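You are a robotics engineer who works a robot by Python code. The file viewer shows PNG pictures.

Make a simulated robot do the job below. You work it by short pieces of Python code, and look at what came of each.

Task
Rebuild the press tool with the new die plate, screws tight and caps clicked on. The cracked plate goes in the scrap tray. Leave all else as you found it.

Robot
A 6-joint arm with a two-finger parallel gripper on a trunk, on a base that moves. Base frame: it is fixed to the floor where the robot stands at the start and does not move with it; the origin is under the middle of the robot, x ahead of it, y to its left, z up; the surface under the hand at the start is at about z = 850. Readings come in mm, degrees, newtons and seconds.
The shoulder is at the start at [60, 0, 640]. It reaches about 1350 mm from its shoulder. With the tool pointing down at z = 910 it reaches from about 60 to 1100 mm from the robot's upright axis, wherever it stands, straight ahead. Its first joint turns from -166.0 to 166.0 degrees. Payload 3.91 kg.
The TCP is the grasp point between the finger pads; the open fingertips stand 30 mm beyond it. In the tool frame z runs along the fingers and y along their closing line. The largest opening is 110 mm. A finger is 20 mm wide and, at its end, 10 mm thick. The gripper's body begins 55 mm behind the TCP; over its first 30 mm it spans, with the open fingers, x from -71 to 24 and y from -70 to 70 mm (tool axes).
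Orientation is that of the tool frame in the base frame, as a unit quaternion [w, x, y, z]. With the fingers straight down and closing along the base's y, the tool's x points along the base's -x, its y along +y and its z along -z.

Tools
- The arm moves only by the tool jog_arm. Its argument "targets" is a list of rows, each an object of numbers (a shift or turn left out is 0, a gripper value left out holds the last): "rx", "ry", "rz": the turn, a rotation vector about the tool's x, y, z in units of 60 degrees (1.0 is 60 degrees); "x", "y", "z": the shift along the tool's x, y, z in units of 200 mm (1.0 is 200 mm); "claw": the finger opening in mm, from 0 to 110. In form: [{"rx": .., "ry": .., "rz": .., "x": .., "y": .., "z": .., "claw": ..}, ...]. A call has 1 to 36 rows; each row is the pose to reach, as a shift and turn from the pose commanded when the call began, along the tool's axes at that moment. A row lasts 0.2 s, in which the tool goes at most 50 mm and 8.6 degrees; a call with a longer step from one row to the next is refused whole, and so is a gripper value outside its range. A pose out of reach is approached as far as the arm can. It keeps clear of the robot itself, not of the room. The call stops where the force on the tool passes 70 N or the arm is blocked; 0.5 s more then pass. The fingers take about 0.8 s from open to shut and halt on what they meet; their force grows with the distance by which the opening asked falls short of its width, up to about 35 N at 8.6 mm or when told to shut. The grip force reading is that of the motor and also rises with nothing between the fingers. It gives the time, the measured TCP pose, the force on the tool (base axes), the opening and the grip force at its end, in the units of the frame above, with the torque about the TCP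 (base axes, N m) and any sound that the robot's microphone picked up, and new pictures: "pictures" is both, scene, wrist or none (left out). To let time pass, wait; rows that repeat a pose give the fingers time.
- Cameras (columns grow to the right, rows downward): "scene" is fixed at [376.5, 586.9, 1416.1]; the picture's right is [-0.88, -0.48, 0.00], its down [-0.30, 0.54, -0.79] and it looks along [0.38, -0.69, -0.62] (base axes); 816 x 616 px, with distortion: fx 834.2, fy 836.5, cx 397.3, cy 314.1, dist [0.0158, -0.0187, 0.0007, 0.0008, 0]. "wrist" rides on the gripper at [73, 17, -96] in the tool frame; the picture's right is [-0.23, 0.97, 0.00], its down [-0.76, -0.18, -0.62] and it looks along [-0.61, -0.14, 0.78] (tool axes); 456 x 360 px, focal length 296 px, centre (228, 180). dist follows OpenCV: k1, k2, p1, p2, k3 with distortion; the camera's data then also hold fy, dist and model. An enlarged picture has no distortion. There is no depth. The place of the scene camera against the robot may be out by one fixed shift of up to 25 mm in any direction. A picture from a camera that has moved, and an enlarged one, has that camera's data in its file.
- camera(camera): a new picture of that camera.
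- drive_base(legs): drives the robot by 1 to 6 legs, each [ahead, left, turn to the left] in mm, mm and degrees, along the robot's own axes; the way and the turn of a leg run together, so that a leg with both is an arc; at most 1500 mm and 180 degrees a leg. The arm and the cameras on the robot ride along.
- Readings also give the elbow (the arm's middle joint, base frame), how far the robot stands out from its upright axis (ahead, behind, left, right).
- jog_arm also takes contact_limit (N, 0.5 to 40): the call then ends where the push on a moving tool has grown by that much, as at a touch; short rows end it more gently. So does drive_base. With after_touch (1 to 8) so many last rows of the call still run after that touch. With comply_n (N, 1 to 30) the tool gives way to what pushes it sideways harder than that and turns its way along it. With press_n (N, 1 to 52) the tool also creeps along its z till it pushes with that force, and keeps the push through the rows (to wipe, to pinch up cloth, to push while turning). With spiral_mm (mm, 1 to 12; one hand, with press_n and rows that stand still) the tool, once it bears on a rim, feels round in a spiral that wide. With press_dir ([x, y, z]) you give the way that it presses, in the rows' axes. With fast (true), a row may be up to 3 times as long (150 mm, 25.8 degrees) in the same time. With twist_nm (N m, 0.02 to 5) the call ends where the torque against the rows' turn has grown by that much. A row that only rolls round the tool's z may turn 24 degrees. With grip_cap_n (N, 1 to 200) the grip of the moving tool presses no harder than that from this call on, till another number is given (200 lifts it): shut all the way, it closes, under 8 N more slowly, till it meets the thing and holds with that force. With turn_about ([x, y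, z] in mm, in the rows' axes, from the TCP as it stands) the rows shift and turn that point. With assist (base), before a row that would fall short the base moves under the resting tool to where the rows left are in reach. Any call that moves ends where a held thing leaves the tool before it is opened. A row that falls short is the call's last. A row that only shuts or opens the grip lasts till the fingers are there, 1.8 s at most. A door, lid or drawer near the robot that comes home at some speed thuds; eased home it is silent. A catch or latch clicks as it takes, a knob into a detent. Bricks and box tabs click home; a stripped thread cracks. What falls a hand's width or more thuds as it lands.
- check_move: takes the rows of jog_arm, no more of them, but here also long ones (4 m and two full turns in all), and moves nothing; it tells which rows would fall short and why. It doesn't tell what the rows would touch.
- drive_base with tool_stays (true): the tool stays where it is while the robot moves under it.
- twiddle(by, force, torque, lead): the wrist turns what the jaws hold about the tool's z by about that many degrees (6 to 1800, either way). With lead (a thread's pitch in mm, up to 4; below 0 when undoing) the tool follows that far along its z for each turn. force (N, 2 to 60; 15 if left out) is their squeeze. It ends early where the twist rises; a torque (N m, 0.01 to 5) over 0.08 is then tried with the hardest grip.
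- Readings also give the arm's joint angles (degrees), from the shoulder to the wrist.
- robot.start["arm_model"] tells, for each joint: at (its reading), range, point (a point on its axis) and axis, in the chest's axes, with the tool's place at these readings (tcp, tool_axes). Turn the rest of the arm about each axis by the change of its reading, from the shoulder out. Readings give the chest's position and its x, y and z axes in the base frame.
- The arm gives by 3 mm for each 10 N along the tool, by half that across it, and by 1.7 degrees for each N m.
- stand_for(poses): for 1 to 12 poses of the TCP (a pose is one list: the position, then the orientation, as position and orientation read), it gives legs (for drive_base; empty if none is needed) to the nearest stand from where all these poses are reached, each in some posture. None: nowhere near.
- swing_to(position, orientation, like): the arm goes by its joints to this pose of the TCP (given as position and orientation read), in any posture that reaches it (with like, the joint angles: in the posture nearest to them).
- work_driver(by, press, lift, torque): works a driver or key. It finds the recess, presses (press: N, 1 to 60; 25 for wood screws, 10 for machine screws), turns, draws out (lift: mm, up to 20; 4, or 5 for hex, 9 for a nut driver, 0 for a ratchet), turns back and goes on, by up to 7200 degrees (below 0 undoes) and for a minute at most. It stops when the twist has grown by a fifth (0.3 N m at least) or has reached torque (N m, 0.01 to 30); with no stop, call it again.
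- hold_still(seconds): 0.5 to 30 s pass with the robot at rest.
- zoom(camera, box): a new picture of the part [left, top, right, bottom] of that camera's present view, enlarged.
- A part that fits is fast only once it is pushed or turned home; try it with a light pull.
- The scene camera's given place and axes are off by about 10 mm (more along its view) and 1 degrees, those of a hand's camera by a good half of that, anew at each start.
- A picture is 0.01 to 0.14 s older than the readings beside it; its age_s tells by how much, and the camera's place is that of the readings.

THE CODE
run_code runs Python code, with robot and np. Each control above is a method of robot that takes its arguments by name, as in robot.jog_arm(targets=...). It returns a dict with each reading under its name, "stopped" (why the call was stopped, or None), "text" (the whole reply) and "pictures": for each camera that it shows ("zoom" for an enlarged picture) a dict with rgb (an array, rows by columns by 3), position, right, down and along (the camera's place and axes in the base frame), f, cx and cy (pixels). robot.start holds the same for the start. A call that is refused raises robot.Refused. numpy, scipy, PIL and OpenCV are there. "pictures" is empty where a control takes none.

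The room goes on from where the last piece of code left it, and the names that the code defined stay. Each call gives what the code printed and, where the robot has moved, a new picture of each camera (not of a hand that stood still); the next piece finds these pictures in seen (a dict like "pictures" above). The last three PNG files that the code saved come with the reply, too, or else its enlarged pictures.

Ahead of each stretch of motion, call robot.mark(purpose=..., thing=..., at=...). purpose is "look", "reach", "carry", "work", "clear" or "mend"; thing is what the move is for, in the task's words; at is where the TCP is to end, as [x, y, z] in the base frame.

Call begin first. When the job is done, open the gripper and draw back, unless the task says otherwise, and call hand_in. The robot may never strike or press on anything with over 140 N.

Request:
begin()

```text
The code runs in /workdir/runs/start0.
time_s: 0.0
position: [708.9, 18.3, 1058.4]
orientation: [-0.001, 0.0, 1.0, 0.0]
ft_force: [-0.1, 0.0, 0.5]
wrist_torque: [0.0, 0.01, 0.04]
opening: 109.9
grasp_force: 0.1
joint angles: [-1.7, 5.1, 0.0, 85.6, 0.0, 89.2, 1.7]
elbow: [158.7, 3.8, 1227.0]
robot x, y, heading: [-0.3, -3.5, -0.2]
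stands out: [830.0, 305.0, 305.0, 305.0]
chest position: [63.0, -0.9, 640.0]
chest axes: [[1.0, 0.0, -0.0035], [0.0, 1.0, -0.0001], [0.0035, 0.0001, 1.0]]
at 0 s; pictures: scene, wrist
```

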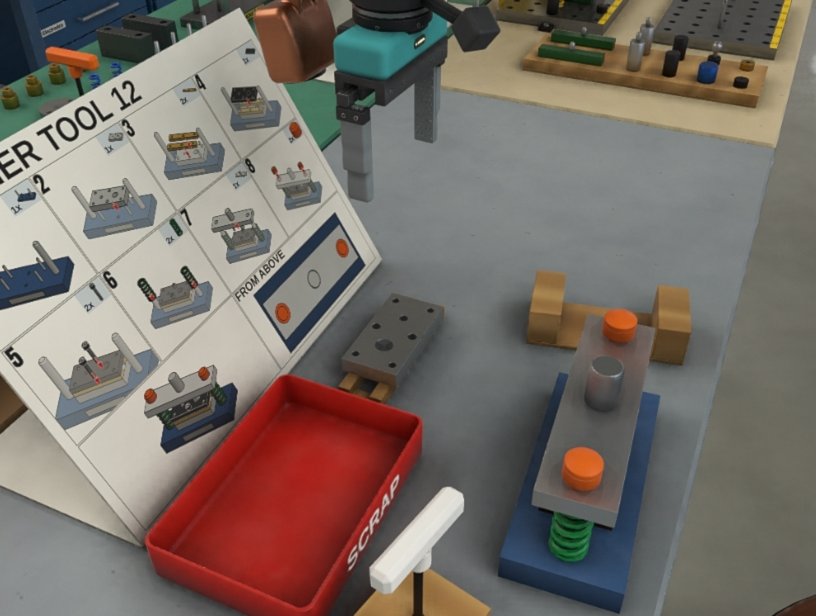

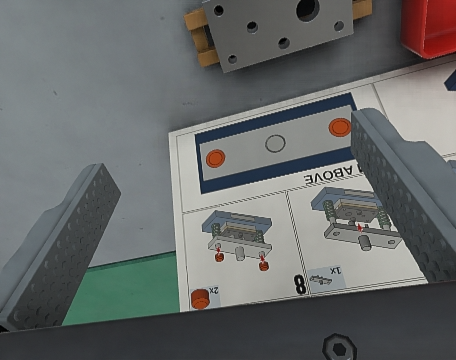

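```python
print(robot.start.keys())
for k,v in robot.start.items():
    if k not in ('pictures','text'): print(k, v)
for c,p in robot.start['pictures'].items():
    print(c,{k:v for k,v in p.items() if k!='rgb'})
from PIL import Image
def sv(p,name):
    Image.fromarray(np.asarray(p['rgb']).astype(np.uint8)).save(name)
z=robot.zoom(camera='scene',box=[0,130,200,330]); sv(z['pictures']['zoom'],'z1.png')
print({k:v for k,v in z['pictures']['zoom'].items() if k!='rgb'}, z['pictures']['zoom']['rgb'].shape)
z=robot.zoom(camera='scene',box=[140,20,340,220]); sv(z['pictures']['zoom'],'z2.png')
z=robot.zoom(camera='scene',box=[0,270,260,470]); sv(z['pictures']['zoom'],'z3.png')
```

```text
dict_keys(['stopped', 'text', 'time_s', 'position', 'orientation', 'ft_force', 'wrist_torque', 'opening', 'grasp_force', 'joint angles', 'elbow', 'robot x, y, heading', 'stands out', 'chest position', 'chest axes', 'pictures', 'arm_model'])
stopped None
time_s 0.0
position [708.9, 18.3, 1058.4]
orientation [-0.001, 0.0, 1.0, 0.0]
ft_force [-0.1, 0.0, 0.5]
wrist_torque [0.0, 0.01, 0.04]
opening 109.9
grasp_force 0.1
joint angles [-1.7, 5.1, 0.0, 85.6, 0.0, 89.2, 1.7]
elbow [158.7, 3.8, 1227.0]
robot x, y, heading [-0.3, -3.5, -0.2]
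stands out [830.0, 305.0, 305.0, 305.0]
chest position [63.0, -0.9, 640.0]
chest axes [[1.0, 0.0, -0.0035], [0.0, 1.0, -0.0001], [0.0035, 0.0001, 1.0]]
arm_model {'at': [-1.66, 5.06, 0.0, 85.64, 0.0, 89.16, 1.67], 'range': [[-164.0, 164.0], [-84.0, 118.0], [0.0, 0.0], [2.0, 147.0], [-164.0, 164.0], [-115.0, 115.0], [-172.0, 172.0]], 'point': [[-1.7, 0.0, -149.3], [-2.2, 0.0, 0.7], [12.9, 0.4, 177.9], [94.1, 2.8, 587.5], [269.5, 7.9, 632.2], [641.4, 18.7, 628.9], [641.8, 18.7, 558.9]], 'axis': [[0.0035, 0.0001, -1.0], [-0.029, 0.9996, 0.0], [0.0, 0.0, 0.0], [-0.029, 0.9996, 0.0], [0.9995, 0.029, -0.0087], [-0.029, 0.9996, -0.0001], [0.0059, 0.0001, -1.0]], 'slides': [False, False, False, False, False, False, False], 'tcp': [642.6, 18.7, 423.9], 'tool_axes': [[-1.0, 0.0001, -0.0059], [0.0001, 1.0, 0.0001], [0.0059, 0.0001, -1.0]]}
scene {'position': array([ 376.5,  586.9, 1416.1]), 'right': array([-0.8779, -0.4789,  0.    ]), 'down': array([-0.2952,  0.5412, -0.7874]), 'along': array([ 0.3771, -0.6912, -0.6165]), 'f': 834.2, 'cx': 397.3, 'cy': 314.1, 'fy': 836.5, 'dist': array([ 0.0158, -0.0187,  0.0007,  0.0008,  0.    ]), 'model': 'radial', 'age_s': 0.117}
wrist {'position': array([ 636.8,   34.7, 1153.2]), 'right': array([ 2.266e-01,  9.740e-01, -9.000e-04]), 'down': array([ 0.7627, -0.1769,  0.6221]), 'along': array([ 0.6057, -0.1417, -0.7829]), 'f': 295.9, 'cx': 228.0, 'cy': 180.0, 'age_s': 0.114}
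{'position': array([ 376.5,  586.9, 1416.1]), 'right': array([-0.8779, -0.4789,  0.    ]), 'down': array([-0.2952,  0.5412, -0.7874]), 'along': array([ 0.3771, -0.6912, -0.6165]), 'f': 2561.2, 'cx': 1292.6, 'cy': 563.4, 'age_s': 0.117} (612, 816, 3)
at 0 s; pictures: z1.png, z2.png, z3.png
```

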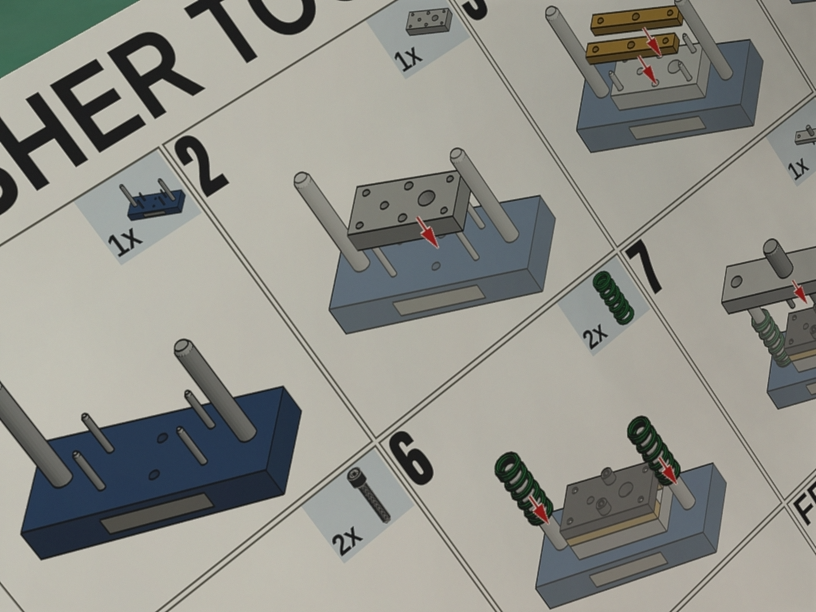

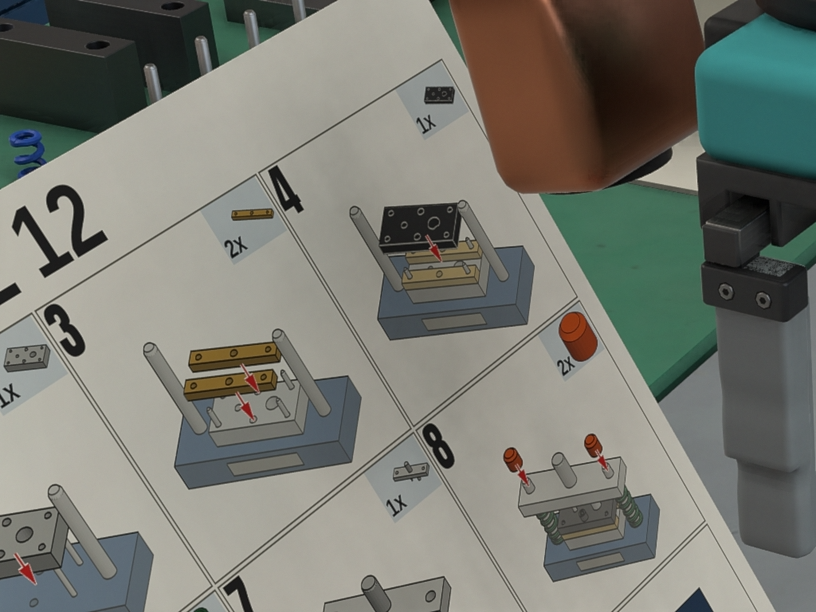

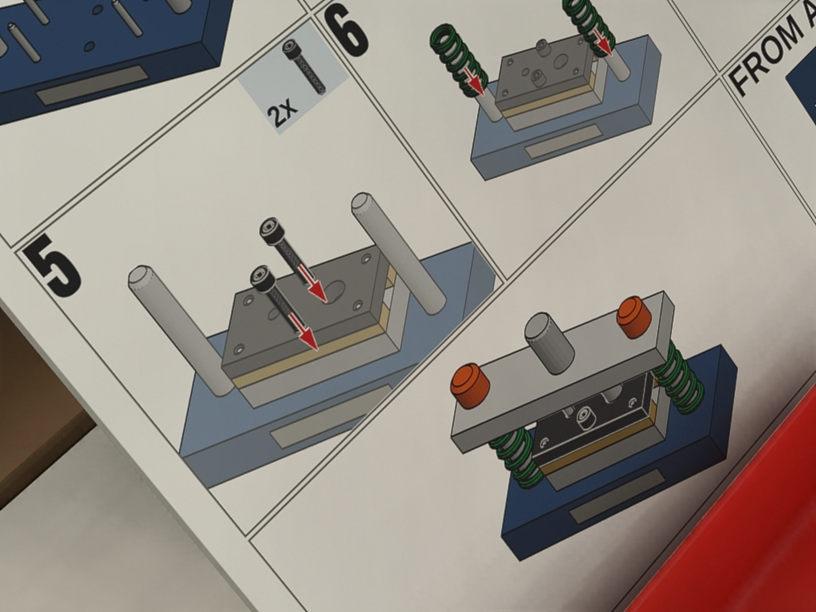

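```python
z=robot.zoom(camera='scene',box=[460,250,760,616]); sv(z['pictures']['zoom'],'z1.png')
z=robot.zoom(camera='scene',box=[310,270,480,420]); sv(z['pictures']['zoom'],'z2.png')
z=robot.zoom(camera='scene',box=[310,460,520,616]); sv(z['pictures']['zoom'],'z3.png')
```

```text
at 0 s; pictures: z1.png, z2.png, z3.png
```

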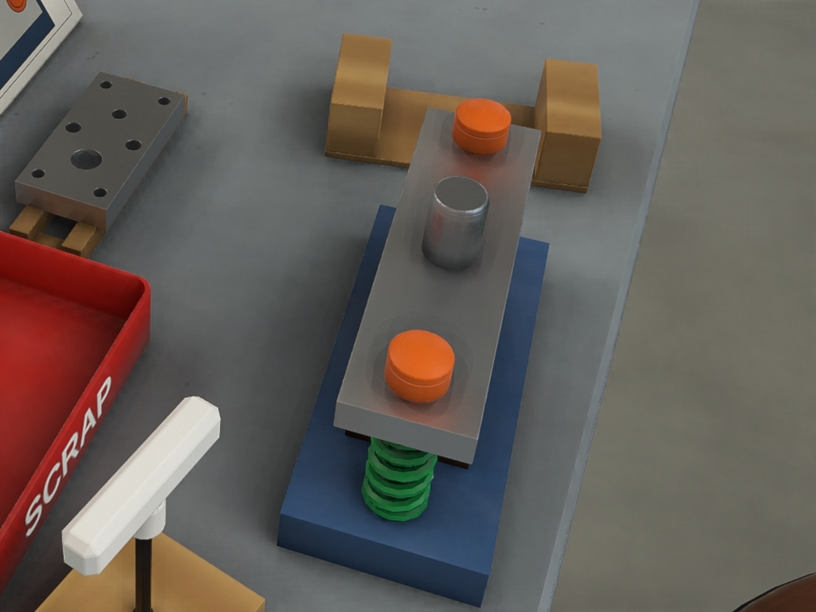

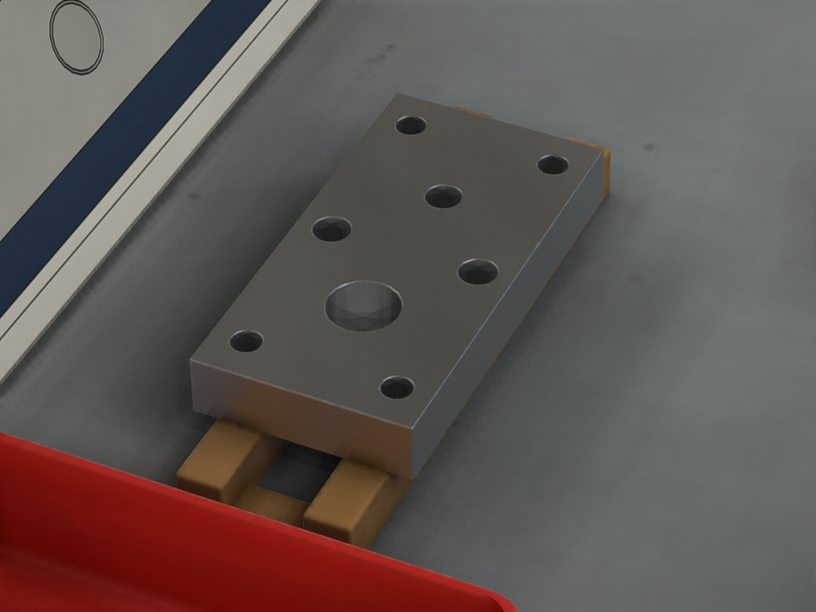

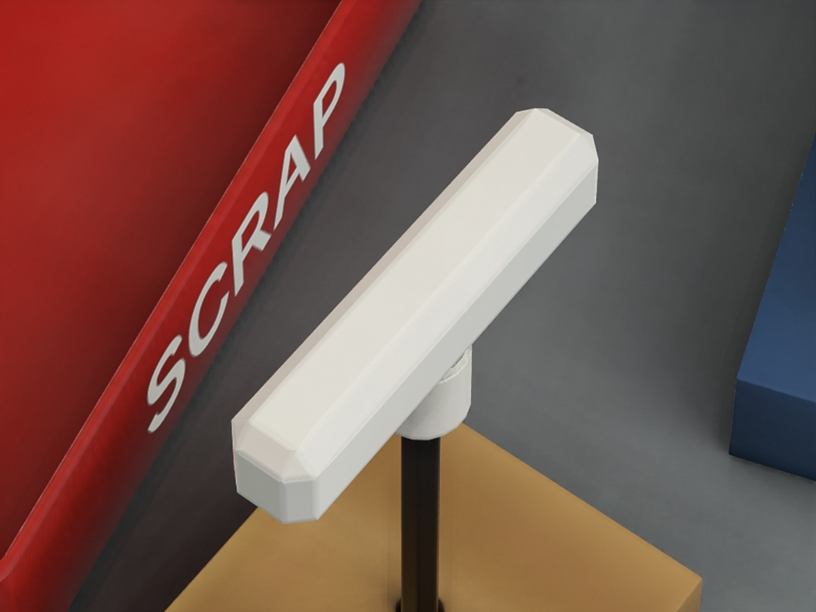

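```python
import cv2
from scipy.spatial.transform import Rotation as Rot
def ray(p,u,v):
    if 'dist' in p and p.get('dist') is not None:
        K=np.array([[p['f'],0,p['cx']],[0,p.get('fy',p['f']),p['cy']],[0,0,1]])
        x,y=cv2.undistortPoints(np.array([[[u,v]]],float),K,np.array(p['dist']))[0,0]
    else:
        x=(u-p['cx'])/p['f']; y=(v-p['cy'])/p.get('fy',p['f'])
    d=x*np.array(p['right'])+y*np.array(p['down'])+np.array(p['along'])
    return np.array(p['position'],float), d/np.linalg.norm(d)
def onz(p,u,v,z):
    o,d=ray(p,u,v); return o+d*(z-o[2])/d[2]
def proj(p,X):
    X=np.array(X,float)-p['position']
    x=X@p['right']/(X@p['along']); y=X@p['down']/(X@p['along'])
    if 'dist' in p and p.get('dist') is not None:
        k1,k2,p1,p2,k3=p['dist']; r2=x*x+y*y; s=1+k1*r2+k2*r2*r2+k3*r2**3
        x,y=x*s+2*p1*x*y+p2*(r2+2*x*x), y*s+p1*(r2+2*y*y)+2*p2*x*y
    return np.array([p['f']*x+p['cx'],p.get('fy',p['f'])*y+p['cy']])
def tri(obs):
    A=np.zeros((3,3));b=np.zeros(3)
    for p,u,v in obs:
        o,d=ray(p,u,v);M=np.eye(3)-np.outer(d,d);A+=M;b+=M@o
    X=np.linalg.solve(A,b)
    return X,[np.round(proj(p,X)-[u,v],1) for p,u,v in obs]
np.set_printoptions(precision=1,suppress=True)
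S0=robot.start['pictures']['scene'];W0=robot.start['pictures']['wrist']
for n,u,v,z in [('base near L',499,575,850),('base near R',619,613,850),('base top nL',501,556,875),('base top nR',623,593,875),('base top fR',660,395,875),('base top fL',560,373,875),
 ('cap near',583,462,985),('cap far',620,321,985),('shank',606,367,1010),
 ('rest',528,343,850),('rest',686,364,850),('tray',147,540,885),('tray',286,374,885),('tray',422,416,885),('key',418,535,970),('sheet',381,261,850),('sheet',143,546,850),('edge',778,148,850),('edge',664,610,850)]:
    print(n,onz(S0,u,v,z))
# new die holes by both cameras
Z=robot.zoom(camera='scene',box=[310,270,480,420])['pictures']['zoom']
ZW=robot.zoom(camera='wrist',box=[170,0,390,110])['pictures']['zoom']; sv(ZW,'z1.png')
```

```text
base near L [493.8 205.1 850. ]
base near R [401.5 192.2 850. ]
base top nL [493.9 205.7 875. ]
base top nR [402.6 192.2 875. ]
base top fR [433.4 -30.  875. ]
base top fL [525.8 -14.3 875. ]
cap near [450.7 186.2 985. ]
cap far [473.9  23.3 985. ]
shank [ 461.4  113.5 1010. ]
rest [578.3 -70.5 850. ]
rest [ 424.7 -116.7  850. ]
tray [735.8 329.3 885. ]
tray [749.9 122.3 885. ]
tray [611.5 110.1 885. ]
key [526.8 283.6 970. ]
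sheet [ 789.2 -128.8  850. ]
sheet [758.3 318.3 850. ]
edge [ 421.2 -662.3  850. ]
edge [372.4 173.4 850. ]
at 0 s; pictures: z1.png
```

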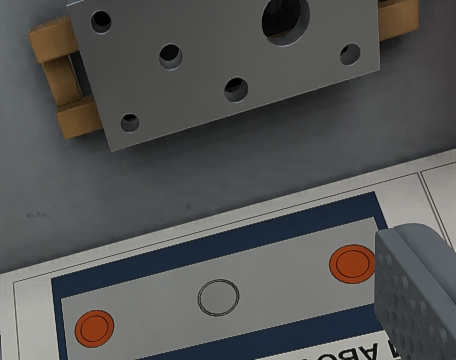

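```python
pairs={'c--':((101,20),(553,164)),'c+-':((130,123),(411,125)),'small':((170,56),(443,196)),'scr+':((236,89),(332,229)),'c++':((350,54),(246,341)),'corner+-':((111,152),(398,94)),'corner++':((380,69),(190,359))}
for n,(a,b) in pairs.items():
    print(n,tri([(ZW,*a),(Z,*b)]))
for z in (870,880,890):
    print(z)
    for n,(a,b) in pairs.items(): print(n,onz(ZW,*a,z),onz(Z,*b,z))
z=robot.zoom(camera='scene',box=[520,400,660,600]); sv(z['pictures']['zoom'],'z1.png'); Za=z['pictures']['zoom']
z=robot.zoom(camera='scene',box=[520,260,700,420]); sv(z['pictures']['zoom'],'z2.png'); Zb=z['pictures']['zoom']
z=robot.zoom(camera='scene',box=[220,180,390,360]); sv(z['pictures']['zoom'],'z3.png')
```

```text
c-- (array([660.5,  17.6, 924.9]), [array([-15.5, -26.2]), array([-36.5,  -6. ])])
c+- (array([694.7,  21. , 927.2]), [array([-10. , -19.2]), array([-28.6,  -9.3])])
small (array([677.2,  38.3, 924. ]), [array([-11. , -21.7]), array([-31. ,  -8.3])])
scr+ (array([693.7,  59.4, 923. ]), [array([ -7.9, -18.3]), array([-26.6,  -9.6])])
c++ (array([692.7,  99.1, 919.5]), [array([ -6.4, -17.9]), array([-25.5, -10.2])])
corner+- (array([702.9,  12.2, 928. ]), [array([ -9.5, -18.3]), array([-27.6,  -9.7])])
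corner++ (array([700.4, 109.6, 919. ]), [array([ -5.6, -16.4]), array([-23.6, -10.4])])
870
c-- [676.4  17.2 870. ] [682.7 -48.2 870. ]
c+- [718.3  19.9 870. ] [723.4 -45.3 870. ]
small [695.7  42.1 870. ] [701.5 -22.6 870. ]
scr+ [714.8  67.5 870. ] [719.9   2.9 870. ]
c++ [712.  115.4 870. ] [716.8  50.9 870. ]
corner+- [728.8   8.7 870. ] [733.  -55.7 870. ]
corner++ [720.7 127.7 870. ] [725.3  63.2 870. ]
880
c-- [675.   17.9 880. ] [677.1 -36.6 880. ]
c+- [715.4  20.5 880. ] [717.  -33.7 880. ]
small [693.6  41.8 880. ] [695.6 -11.4 880. ]
scr+ [712.1  66.4 880. ] [713.7  13.6 880. ]
c++ [709.3 112.5 880. ] [710.5  60.7 880. ]
corner+- [725.6   9.6 880. ] [726.5 -43.9 880. ]
corner++ [717.8 124.4 880. ] [718.9  72.8 880. ]
890
c-- [673.6  18.5 890. ] [671.5 -25.  890. ]
c+- [712.5  21.  890. ] [710.6 -22.1 890. ]
small [691.5  41.6 890. ] [689.6  -0.3 890. ]
scr+ [709.3  65.2 890. ] [707.4  24.3 890. ]
c++ [706.7 109.7 890. ] [704.3  70.5 890. ]
corner+- [722.3  10.5 890. ] [720.  -32.1 890. ]
corner++ [714.8 121.2 890. ] [712.5  82.3 890. ]
at 0 s; pictures: z1.png, z2.png, z3.png
```

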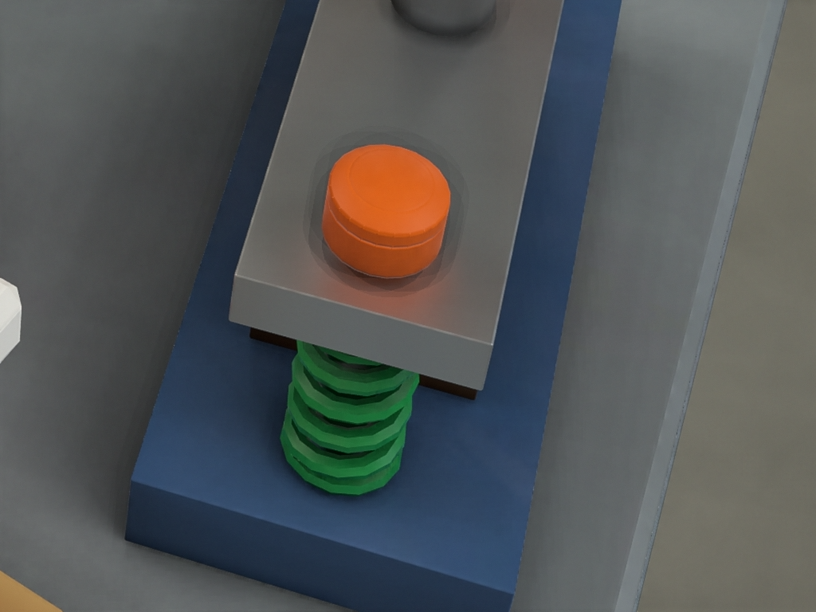

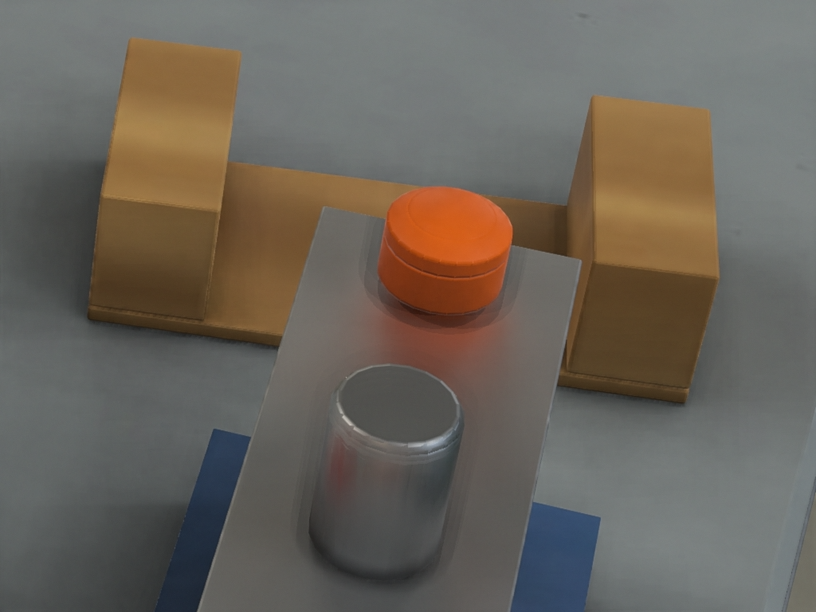

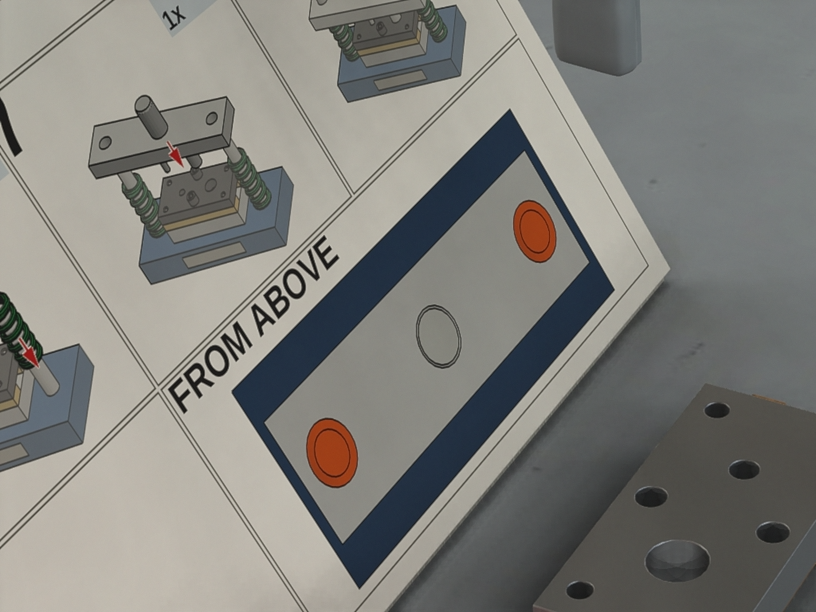

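```python
Zf=robot.zoom(camera='scene',box=[310,60,470,220])['pictures']['zoom']; sv(Zf,'z1.png')
P=np.array(robot.start['position'])
for dy in (65,55,-55,-65):
    for dx in (-10,10):
        print(dy,dx,proj(Zf,P+[dx,dy,-30]),proj(S0,P+[dx,dy,-30]),proj(W0,P+[dx,dy,-30]))
zz=robot.zoom(camera='wrist',box=[0,0,456,360])['pictures']['zoom']; sv(zz,'z2.png'); print(zz['rgb'].shape)
```

```text
65 -10 [246.9 689.9] [348.  240.4] [369.7  90.4]
65 10 [170.4 666.4] [328.1 234.3] [367.1 130.3]
55 -10 [270.1 668.4] [354.1 234.8] [346.   95.5]
55 10 [194.1 645.4] [334.3 228.8] [345.4 134.5]
-55 -10 [499.1 456.7] [413.8 179.5] [115.4 144.1]
-55 10 [428.2 438. ] [395.3 174.6] [132.5 175.5]
-65 -10 [517.8 439.5] [418.6 175. ] [ 96.8 148. ]
-65 10 [447.3 421. ] [400.3 170.1] [115.3 178.8]
(360, 456, 3)
at 0 s; pictures: z1.png, z2.png
```

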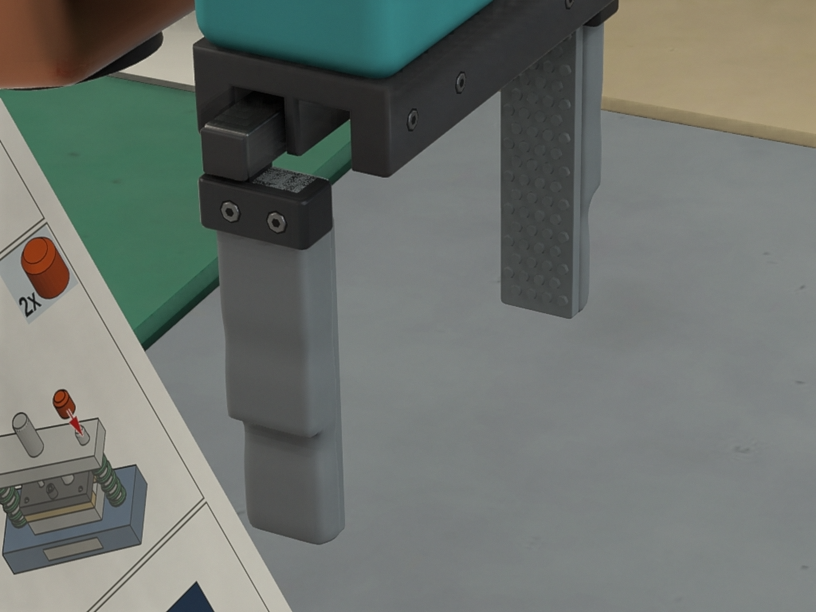

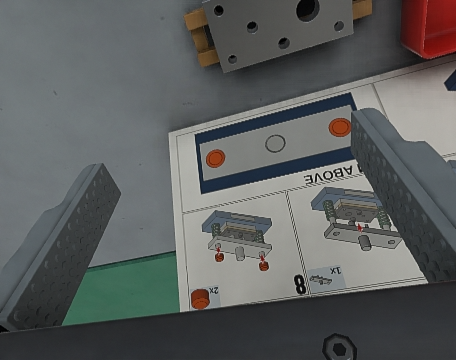

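```python
WL=robot.zoom(camera='wrist',box=[62,146,138,206])['pictures']['zoom']
WR=robot.zoom(camera='wrist',box=[330,96,406,156])['pictures']['zoom']
def up(p,k=2): return cv2.resize(np.asarray(p['rgb']),None,fx=k,fy=k,interpolation=cv2.INTER_CUBIC)
Image.fromarray(up(WL)).save('z1.png');Image.fromarray(up(WR)).save('z2.png')
Zg=robot.zoom(camera='scene',box=[240,0,520,210])['pictures']['zoom']; sv(Zg,'z3.png')
print(WL['f'],WL['cx'],WL['cy'],WR['f'],WR['cx'],WR['cy'])
```

```text
1775.2 996.0 204.0 1775.2 -612.0 504.0
at 0 s; pictures: z1.png, z2.png, z3.png
```

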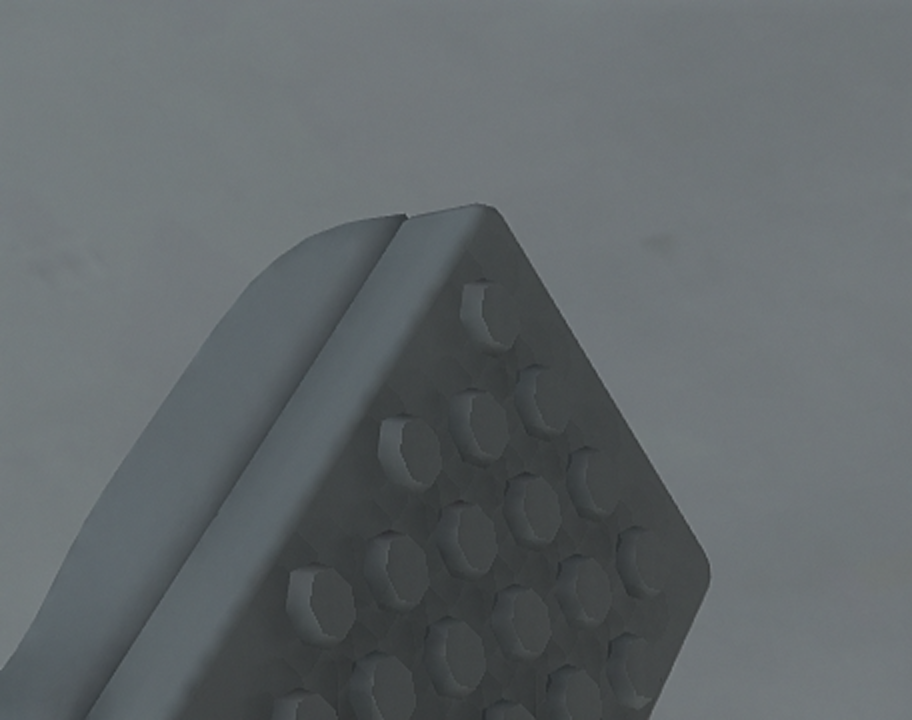

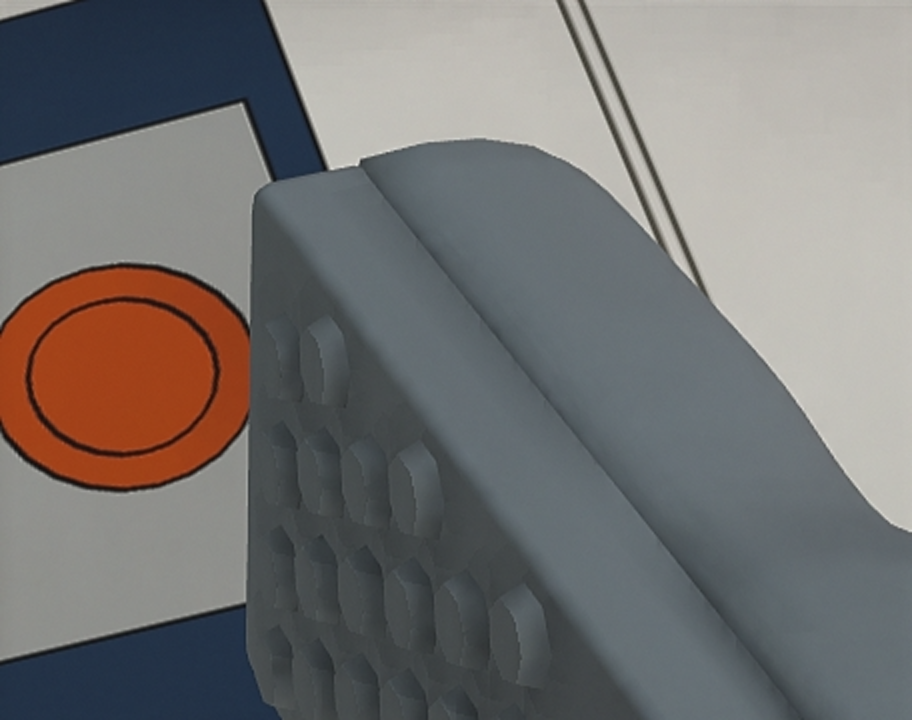

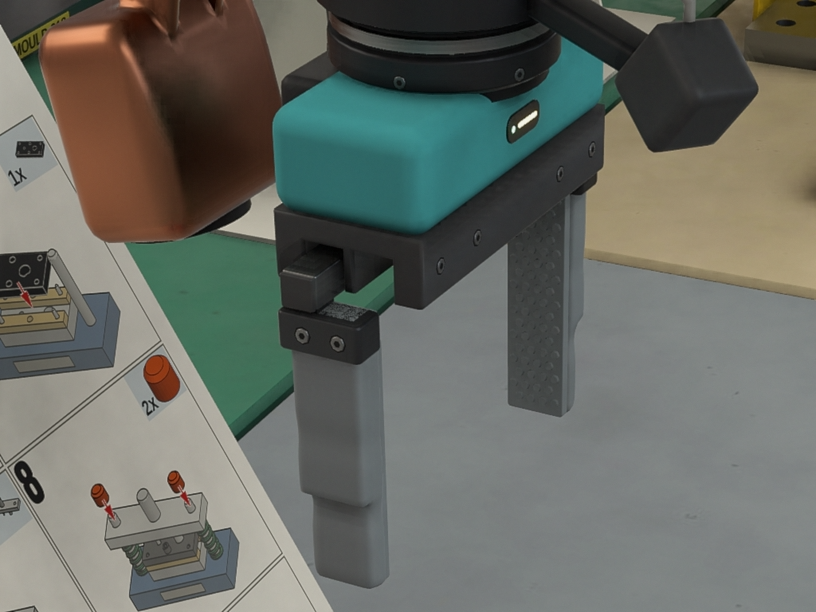

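```python
from scipy.optimize import least_squares
def Rq(q): return Rot.from_quat([q[1],q[2],q[3],q[0]]).as_matrix()
def camR(p): 
    M=np.array([p['right'],p['down'],p['along']],float).T
    u,s,vt=np.linalg.svd(M); return u@vt
last=robot.start
def pose(r=None):
    r=r or last
    return np.array(r['position'],float),Rq(r['orientation'])
# nominal wrist camera in the tool frame
P0,R0m=pose(robot.start)
CW_t=R0m.T@(W0['position']-P0); CW_R=R0m.T@camR(W0)
print(CW_t,np.round(CW_R,3))
CAL={'wrist':np.zeros(6),'scene':np.zeros(6)}
def kind(p): return 'scene' if np.linalg.norm(np.array(p['position'])-S0['position'])<1 else 'wrist'
def fix(p,cal=None):
    cal=cal or CAL
    c=cal[kind(p)]; R=camR(p); q=dict(p)
    q['position']=np.array(p['position'],float)+R@c[:3]
    R2=R@Rot.from_rotvec(np.radians(c[3:])).as_matrix()
    q['right'],q['down'],q['along']=R2.T
    return q
def toolpose_of(p):
    R=camR(p)@CW_R.T; return np.array(p['position'])-R@CW_t,R
KN=[]  # (pic,u,v,world point,sigma mm)
OB={}  # name-> list of (pic,u,v)
def T2W(X,r=None):
    P,R=pose(r); return P+R@np.array(X,float)
for p,u,v,X in [(WL,490/2,200/2,(10,-55,30)),(WL,716/2,575/2,(-10,-55,30)),(WR,255/2,187/2,(10,55,30)),(WR,246/2,665/2,(-10,55,30)),
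   (Zf,501,304,(-10,-55,30)),(Zf,574,320,(10,-55,30)),(Zf,345,528,(10,55,30))]:
    KN.append((p,u,v,T2W(X,robot.start),0.5))
for n,(a,b) in pairs.items(): OB['new_'+n]=[(ZW,*a),(Z,*b)]
Zs=robot.zoom(camera='scene',box=[220,180,390,360])['pictures']['zoom']
OB['sh_c1']=[(ZW,94,327),(Zs,535,231)]
OB['sh_c2']=[(ZW,352,264),(Zs,332,453)]
OB['sh_c3']=[(ZW,218,297),(Zs,438,336)]
OB['sh_b1']=[(ZW,51,279),(Zs,614,290)]
OB['sh_b2']=[(ZW,375,191),(Zs,360,588)]
def rres(p,u,v,X):
    o,d=ray(p,u,v); w=X-o; e=w-d*(w@d)
    return np.array([e@p['right'],e@p['down']]),np.linalg.norm(w)
PTS={}
def BA(verbose=True):
    names=[n for n in OB if len(OB[n])>1]
    x0=[CAL['wrist'],CAL['scene']]
    for n in names: x0.append(tri([(fix(p),u,v) for p,u,v in OB[n]])[0])
    x0=np.concatenate(x0)
    def res(x,det=False):
        cal={'wrist':x[:6],'scene':x[6:12]}; r=[x[:3]/[5,5,8],x[3:6]/0.6,x[6:9]/18,x[9:12]/1.0]
        cache={}; out={}
        def F(p):
            if id(p) not in cache: cache[id(p)]=fix(p,cal)
            return cache[id(p)]
        for i,(p,u,v,X,s) in enumerate(KN):
            e,d=rres(F(p),u,v,X); r.append(e/s); out['kn%d'%i]=e
        for i,n in enumerate(names):
            X=x[12+3*i:15+3*i]; out[n]=[]
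            for p,u,v in OB[n]:
                e,d=rres(F(p),u,v,X); r.append(e/np.hypot(0.2,d*0.8/p['f'])); out[n].append(e)
        return out if det else np.concatenate(r)
    s=least_squares(res,x0,loss='soft_l1',f_scale=2)
    CAL['wrist']=s.x[:6];CAL['scene']=s.x[6:12]
    cov=np.linalg.inv(s.jac.T@s.jac); sd=np.sqrt(np.diag(cov))
    for i,n in enumerate(names): PTS[n]=s.x[12+3*i:15+3*i]
    with np.printoptions(precision=2,suppress=True):
        print('wrist',s.x[:6],sd[:6]);print('scene',s.x[6:12],sd[6:12])
    if verbose:
        o=res(s.x,True)
        for k,v in o.items(): print(k,PTS.get(k,''),np.array(v).ravel())
BA()
S=fix(S0)
for n,u,v,z in [('base near L',499,575,850),('base near R',619,613,850),('base top nL',501,556,875),('base top nR',623,593,875),('base top fR',660,395,875),('base top fL',560,373,875),
 ('cap near',583,462,985),('cap far',620,321,985),('shank',606,367,1010),
 ('rest',528,343,850),('rest',686,364,850),('tray',147,540,885),('tray',286,374,885),('tray',422,416,885),('key',418,535,970),('sheet',381,261,850),('sheet',143,546,850),('edge',778,148,850),('edge',664,610,850)]:
    print(n,onz(S,u,v,z))
```

```text
[ 72.3  16.4 -94.7] [[-0.2 -0.8 -0.6]
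 [ 1.  -0.2 -0.1]
 [ 0.  -0.6  0.8]]
wrist [ 2.34 -8.65 10.21  0.34 -0.17 -0.08] [1.46 1.27 0.69 0.52 0.52 0.23]
scene [-6.04 21.6  11.52 -0.67 -1.01  0.73] [5.43 5.79 8.27 0.49 0.44 0.38]
kn0  [-0.  -0.4]
kn1  [0.2 0.1]
kn2  [-0. -0.]
kn3  [-0.1  0.3]
kn4  [-0.  -0.2]
kn5  [-0.1 -0. ]
kn6  [0.2 0.2]
new_c-- [671.5  20.7 881.2] [0.1 0.1 0.1 0. ]
new_c+- [709.4  23.1 881.2] [-0.1 -0.1 -0.1 -0. ]
new_small [689.2  43.4 881. ] [0.1 0.2 0.1 0. ]
new_scr+ [706.5  66.5 881.2] [0. 0. 0. 0.]
new_c++ [703.8 110.  881.2] [-0. -0. -0. -0.]
new_corner+- [719.   12.7 880.4] [-0.2 -0.4 -0.2 -0.1]
new_corner++ [711.7 121.2 881.4] [-0. -0. -0. -0.]
sh_c1 [793.4 -13.2 896.2] [0.1 0.4 0.2 0.1]
sh_c2 [786.2 106.5 896. ] [-0.  -0.1 -0.  -0. ]
sh_c3 [790.   46.6 896.1] [0.1 0.2 0.1 0.1]
sh_b1 [778.8 -33.3 866.1] [-0.1 -0.2 -0.1 -0. ]
sh_b2 [767.6 124.8 867.5] [-0.1 -0.2 -0.1 -0.1]
base near L [499.9 243.4 850. ]
base near R [412.4 231.5 850. ]
base top nL [499.4 244.3 875. ]
base top nR [413.1 232.1 875. ]
base top fR [442.9  27.  875. ]
base top fL [529.6  40.8 875. ]
cap near [456.  229.9 985. ]
cap far [477.8  82.1 985. ]
shank [ 465.4  165.2 1010. ]
rest [580.  -12.5 850. ]
rest [435.6 -53.4 850. ]
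tray [730.3 360.1 885. ]
tray [742.3 166.  885. ]
tray [610.5 155.4 885. ]
key [527.6 318.5 970. ]
sheet [779.6 -67.8 850. ]
sheet [753.5 349.7 850. ]
edge [ 434.4 -542.   850. ]
edge [385.1 214.1 850. ]
at 0 s; pictures: 018_zoom.png
```

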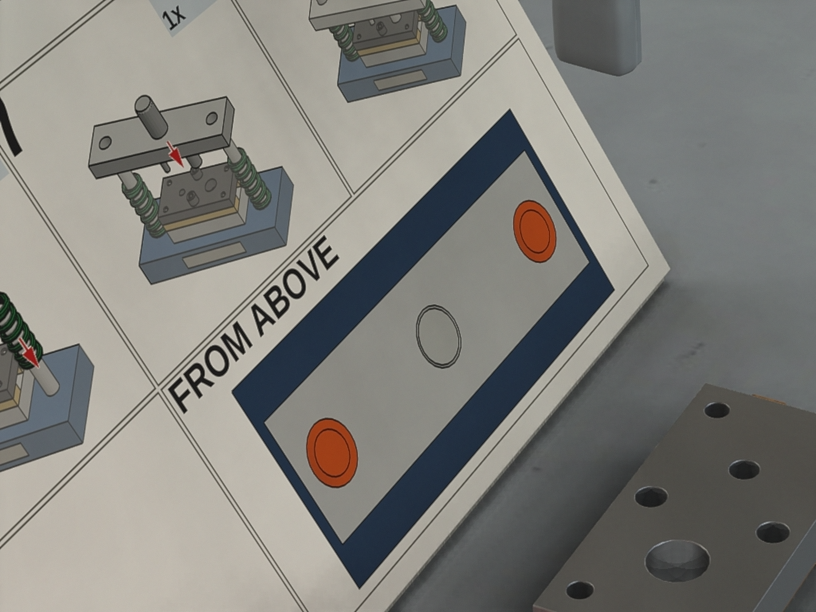

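```python
from scipy.spatial.transform import Slerp
Rbase=np.diag([-1.,1,-1])
def RY(psi): return Rot.from_euler('z',psi,degrees=True).as_matrix()@Rbase
def yaw(R): return np.degrees(np.arctan2(-R[0,1],R[1,1]))
claw_now=110.
def rowof(P,R,Pt,Rt,claw=None):
    d=R.T@(np.array(Pt)-P)/200; rv=np.degrees(Rot.from_matrix(R.T@Rt).as_rotvec())/60
    r=dict(x=float(d[0]),y=float(d[1]),z=float(d[2]),rx=float(rv[0]),ry=float(rv[1]),rz=float(rv[2]))
    if claw is not None: r['claw']=float(claw)
    return r
def show(r):
    P,R=pose(r); tilt=np.degrees(R[:2,2])
    print('t',r['time_s'],'P',P,'yaw %.1f'%yaw(R),'tilt',tilt,'F',r['ft_force'],'T',r['wrist_torque'],'open',r['opening'],'grip',r['grasp_force'],'stop',r['stopped'])
    extra=[l for l in r['text'].split('\n') if not any(l.startswith(k) for k in ('time_s','position','orientation','ft_force','wrist_torque','opening','grasp_force','joint angles','elbow','robot x','stands out','chest '))]
    if extra: print('   ',' | '.join(extra))
def J(rows,**kw):
    global last
    r=robot.jog_arm(targets=rows,**kw); last=r; show(r); return r
def plan(wps,v=42,w=7.5,rad=30,acc=12,vend=None):
    """wps: list of (pos, yaw|R|None, claw|None[, vmax]); rounded polyline with eased speed"""
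    P,R=pose(); ps=[P];Rs=[R];cs=[None];vs=[v]
    for wp in wps:
        ps.append(np.array(wp[0],float)); o=wp[1] if len(wp)>1 else None
        Rs.append(Rs[-1] if o is None else (RY(o) if np.isscalar(o) else o)); cs.append(wp[2] if len(wp)>2 else None); vs.append(wp[3] if len(wp)>3 else v)
    n=len(ps); L=[]
    for i in range(n-1):
        L.append(max(np.linalg.norm(ps[i+1]-ps[i]),np.degrees(Rot.from_matrix(Rs[i].T@Rs[i+1]).magnitude())*v/w,1e-3))
    s=np.r_[0,np.cumsum(L)]; sl=Slerp(s,Rot.from_matrix(Rs))
    def lin(t): return np.array([np.interp(t,s,[p[k] for p in ps]) for k in range(3)])
    def pos(t):
        for i in range(1,n-1):
            r=min(rad,L[i-1]/2,L[i]/2)
            if abs(t-s[i])<r:
                a=(t-s[i]+r)/(2*r); return (1-a)**2*lin(s[i]-r)+2*a*(1-a)*ps[i]+a*a*lin(s[i]+r)
        return lin(t)
    g=np.linspace(0,s[-1],600); vm=np.array([vs[min(np.searchsorted(s,t,side='right'),n-1)] for t in g],float); vm[0]=vm[-1]=min(2,vm.min()); ds=g[1]-g[0]
    for i in range(1,len(g)): vm[i]=min(vm[i],np.sqrt(vm[i-1]**2+2*acc*ds))
    for i in range(len(g)-2,-1,-1): vm[i]=min(vm[i],np.sqrt(vm[i+1]**2+2*acc*ds))
    T=np.r_[0,np.cumsum(ds/((vm[1:]+vm[:-1])/2))]; N=int(np.ceil(T[-1]))
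    ts=np.clip(np.interp(np.arange(1,N+1)*T[-1]/N,T,g),0,s[-1]); rows=[]
    for t in ts:
        i=min(np.searchsorted(s,t,side='left'),n-1); c=None
        for j in range(1,i+1):
            if cs[j] is not None: c=cs[j]
        rows.append(rowof(P,R,pos(t),sl(t).as_matrix(),c))
    return rows
def go(wps,v=42,w=7.5,rad=30,acc=12,hold=0,**kw):
    rows=plan(wps,v,w,rad,acc); rows+= [dict(rows[-1]) for _ in range(hold)]
    assert len(rows)<=36,len(rows)
    return J(rows,**kw)
def zoomw(box,cam='wrist'): return robot.zoom(camera=cam,box=[float(b) for b in box])['pictures']['zoom']
robot.mark(purpose='reach',thing='near cap',at=[456,230,985])
go([((456,230,1085),8,60)])
```

```text
t 3.7 P [ 456.6  231.3 1085.2] yaw 8.1 tilt [ 0.1 -0.1] F [0.8, -1.2, 0.7] T [-0.02, 0.04, -0.02] open 59.3 grip 0.1 stop None
    joints allow a turn about the tool's z of: [150.0, -190.0]
at 4 s; pictures: scene, wrist
```

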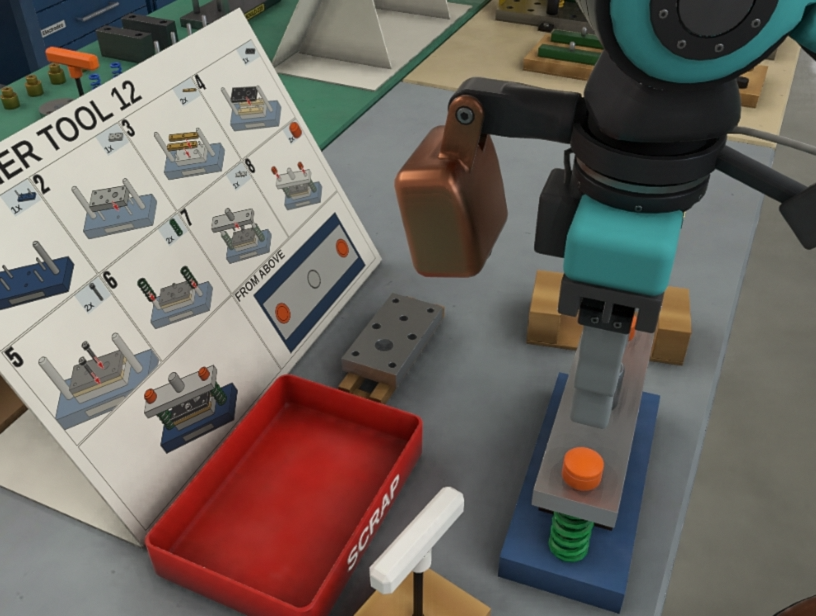

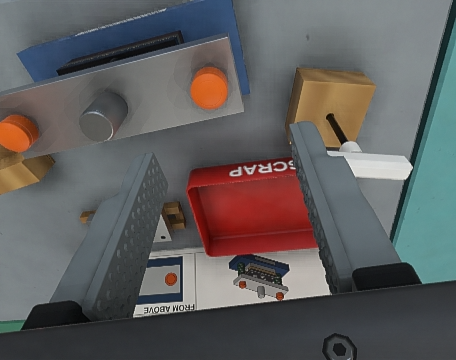

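```python
r1=last; S1=seen['scene']; W1=seen['wrist']
P,R=pose(); print(R.T@(W1['position']-P), R.T@camR(W1))
A1=zoomw([140,0,292,120]); A2=zoomw([0,30,170,164]); A3=zoomw([270,55,422,195])
for i,a in enumerate((A1,A2,A3)): Image.fromarray(up(a)).save('z%d.png'%(i+1)); print(a['rgb'].shape)
```

```text
[ 73.1  16.6 -94.9] [[-0.2 -0.8 -0.6]
 [ 1.  -0.2 -0.1]
 [ 0.  -0.6  0.8]]
(360, 456, 3)
(360, 456, 3)
(360, 456, 3)
at 4 s; pictures: z1.png, z2.png, z3.png
```

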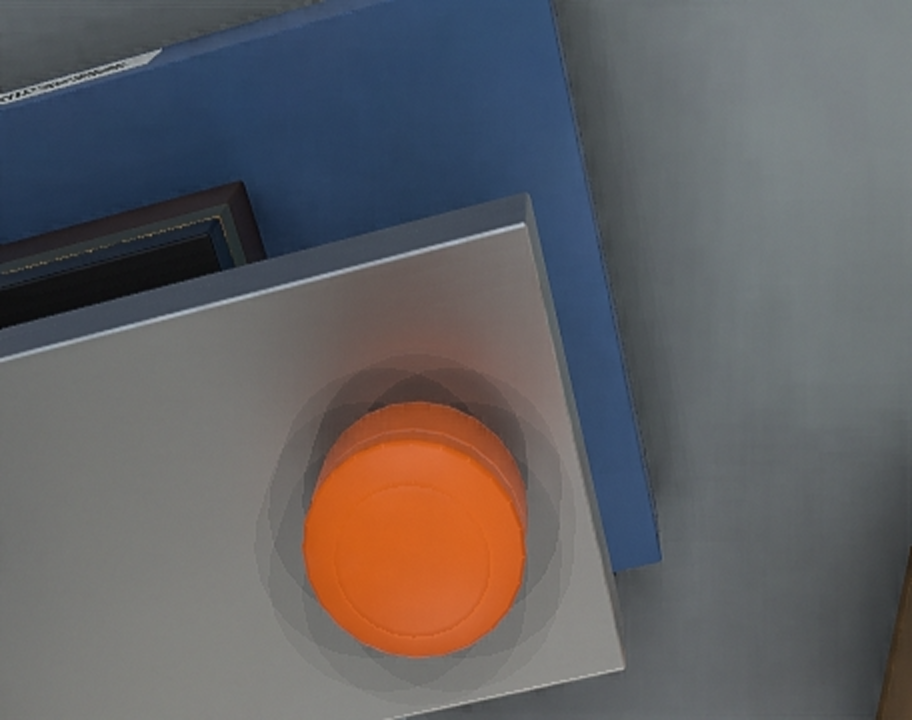

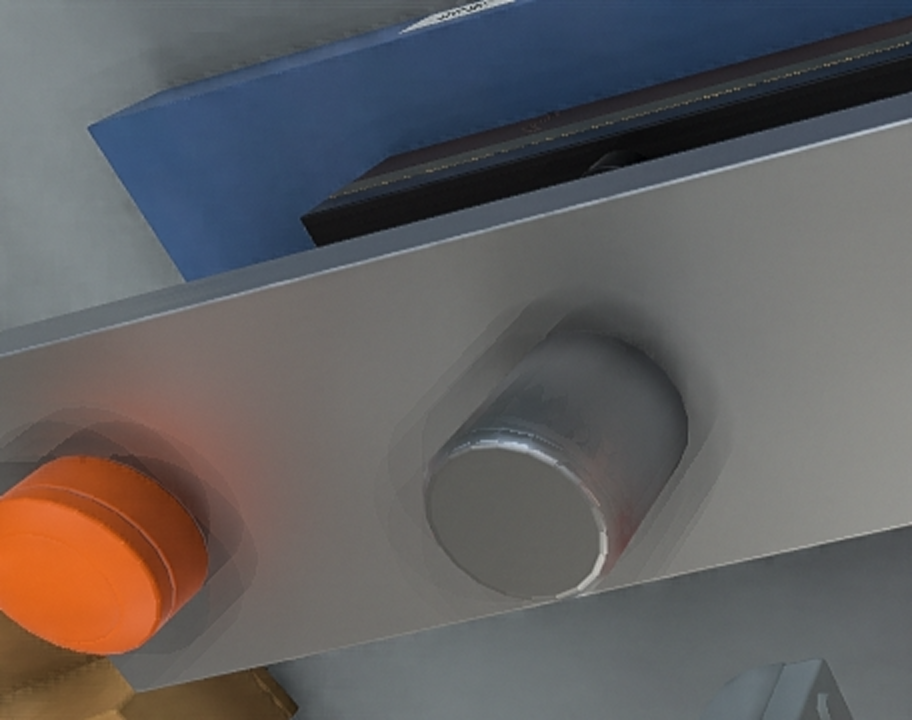

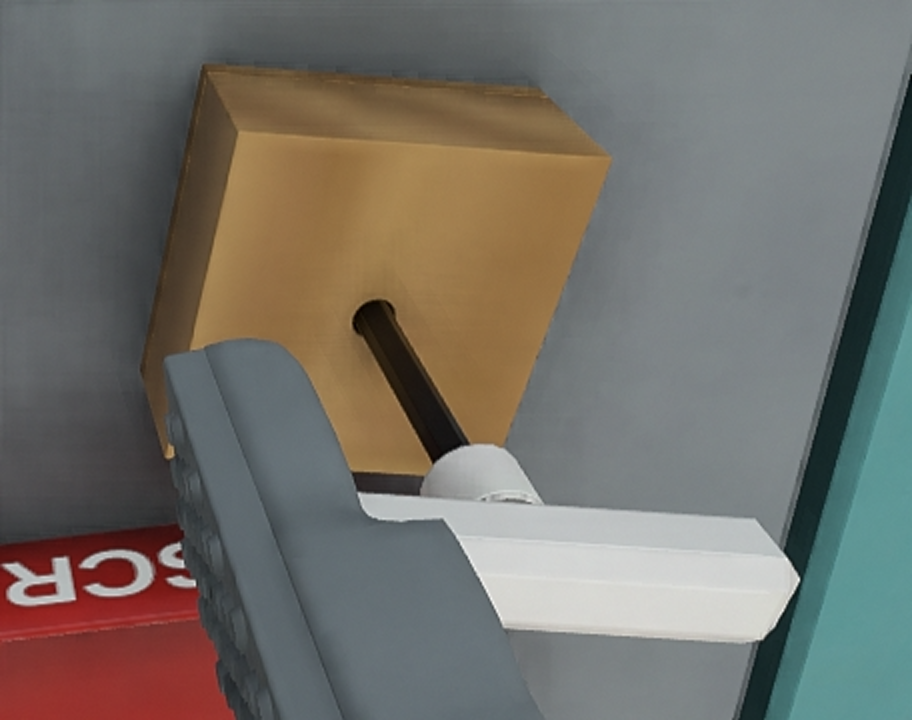

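```python
Zk=zoomw([310,460,520,616],'scene')
def h(p,u,v): return (p,u/2,v/2)
OB['tp_n-']=[h(A1,524,224),(Za,493,344)]
OB['tp_n-b']=[h(A1,527,193),(Za,483,390)]
OB['tp_n+']=[h(A1,624,667),(Za,235,274)]
OB['tp_f+']=[h(A2,135,692),(Zb,323,207)]
OB['b_n+']=[h(A1,661,560),(Za,133,478)]
OB['b_f-']=[h(A2,88,128),(Zb,600,518)]
OB['die_n-b']=[h(A1,242,181),(Za,475,400)]
OB['shank']=[h(A2,513,522),(Zb,398,404)]
OB['kb1']=[h(A3,238,131),(Zk,702,578)]
OB['khole']=[h(A3,375,320),(Zk,420,612)]
BA()
Zh=zoomw([380,60,816,440],'scene'); sv(Zh,'z1.png')
A4=zoomw([120,135,196,195]);A5=zoomw([260,105,336,165])
Image.fromarray(np.hstack([A4['rgb'],A5['rgb']])).save('z2.png')
Zf1=zoomw([540,330,680,470],'scene'); sv(Zf1,'z3.png')
```

```text
wrist [ 2.5  -9.58 10.16 -0.09 -0.21 -0.03] [1.   0.8  0.65 0.3  0.35 0.21]
scene [-5.98 27.82 15.18 -0.16 -1.07  1.08] [3.56 2.64 2.31 0.21 0.3  0.27]
kn0  [-0.  -0.4]
kn1  [ 0.2 -0.1]
kn2  [-0.  -0.1]
kn3  [-0.1  0.2]
kn4  [-0.2 -0.1]
kn5  [-0.2 -0.1]
kn6  [ 0.2 -0.1]
new_c-- [672.6  20.6 881.7] [0.1 0.2 0.1 0. ]
new_c+- [710.3  22.9 882.1] [-0.1 -0.1 -0.1 -0. ]
new_small [690.3  43.2 881.6] [0.1 0.2 0.1 0. ]
new_scr+ [707.5  66.2 881.9] [0.  0.1 0.  0. ]
new_c++ [704.9 109.6 881.8] [0. 0. 0. 0.]
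new_corner+- [719.8  12.5 881.4] [-0.2 -0.3 -0.2 -0. ]
new_corner++ [712.8 120.8 882. ] [0. 0. 0. 0.]
sh_c1 [793.6 -13.2 898.1] [0.1 0.4 0.2 0.1]
sh_c2 [786.8 106.  897.3] [-0.  -0.1 -0.  -0. ]
sh_c3 [790.5  46.3 897.7] [0.1 0.2 0.1 0.1]
sh_b1 [779.2 -33.2 868.2] [-0.1 -0.2 -0.1 -0. ]
sh_b2 [768.5 124.2 868.8] [-0.1 -0.2 -0.1 -0.1]
tp_n- [430.1 234.3 953.4] [-0.  0.  0.  0.]
tp_n-b [430.2 234.5 938.5] [ 0.  -0.1 -0.  -0. ]
tp_n+ [483.8 242.4 954.3] [-0.   0.1  0.1  0.1]
tp_f+ [512.2  49.8 954.6] [-0.   0.1  0.   0. ]
b_n+ [500.1 250.3 882.1] [-0.  0.  0.  0.]
b_f- [443.7  37.5 881.8] [-0.  -0.1 -0.  -0. ]
die_n-b [437.5 191.5 880.6] [-0. -0. -0. -0.]
shank [471.  140.6 986.8] [-0.  0.  0.  0.]
kb1 [486.4 299.4 895.5] [-0.   0.1  0.   0. ]
khole [525.  328.1 897.3] [ 0.  -0.2 -0.  -0.1]
at 4 s; pictures: z1.png, z2.png, z3.png
```

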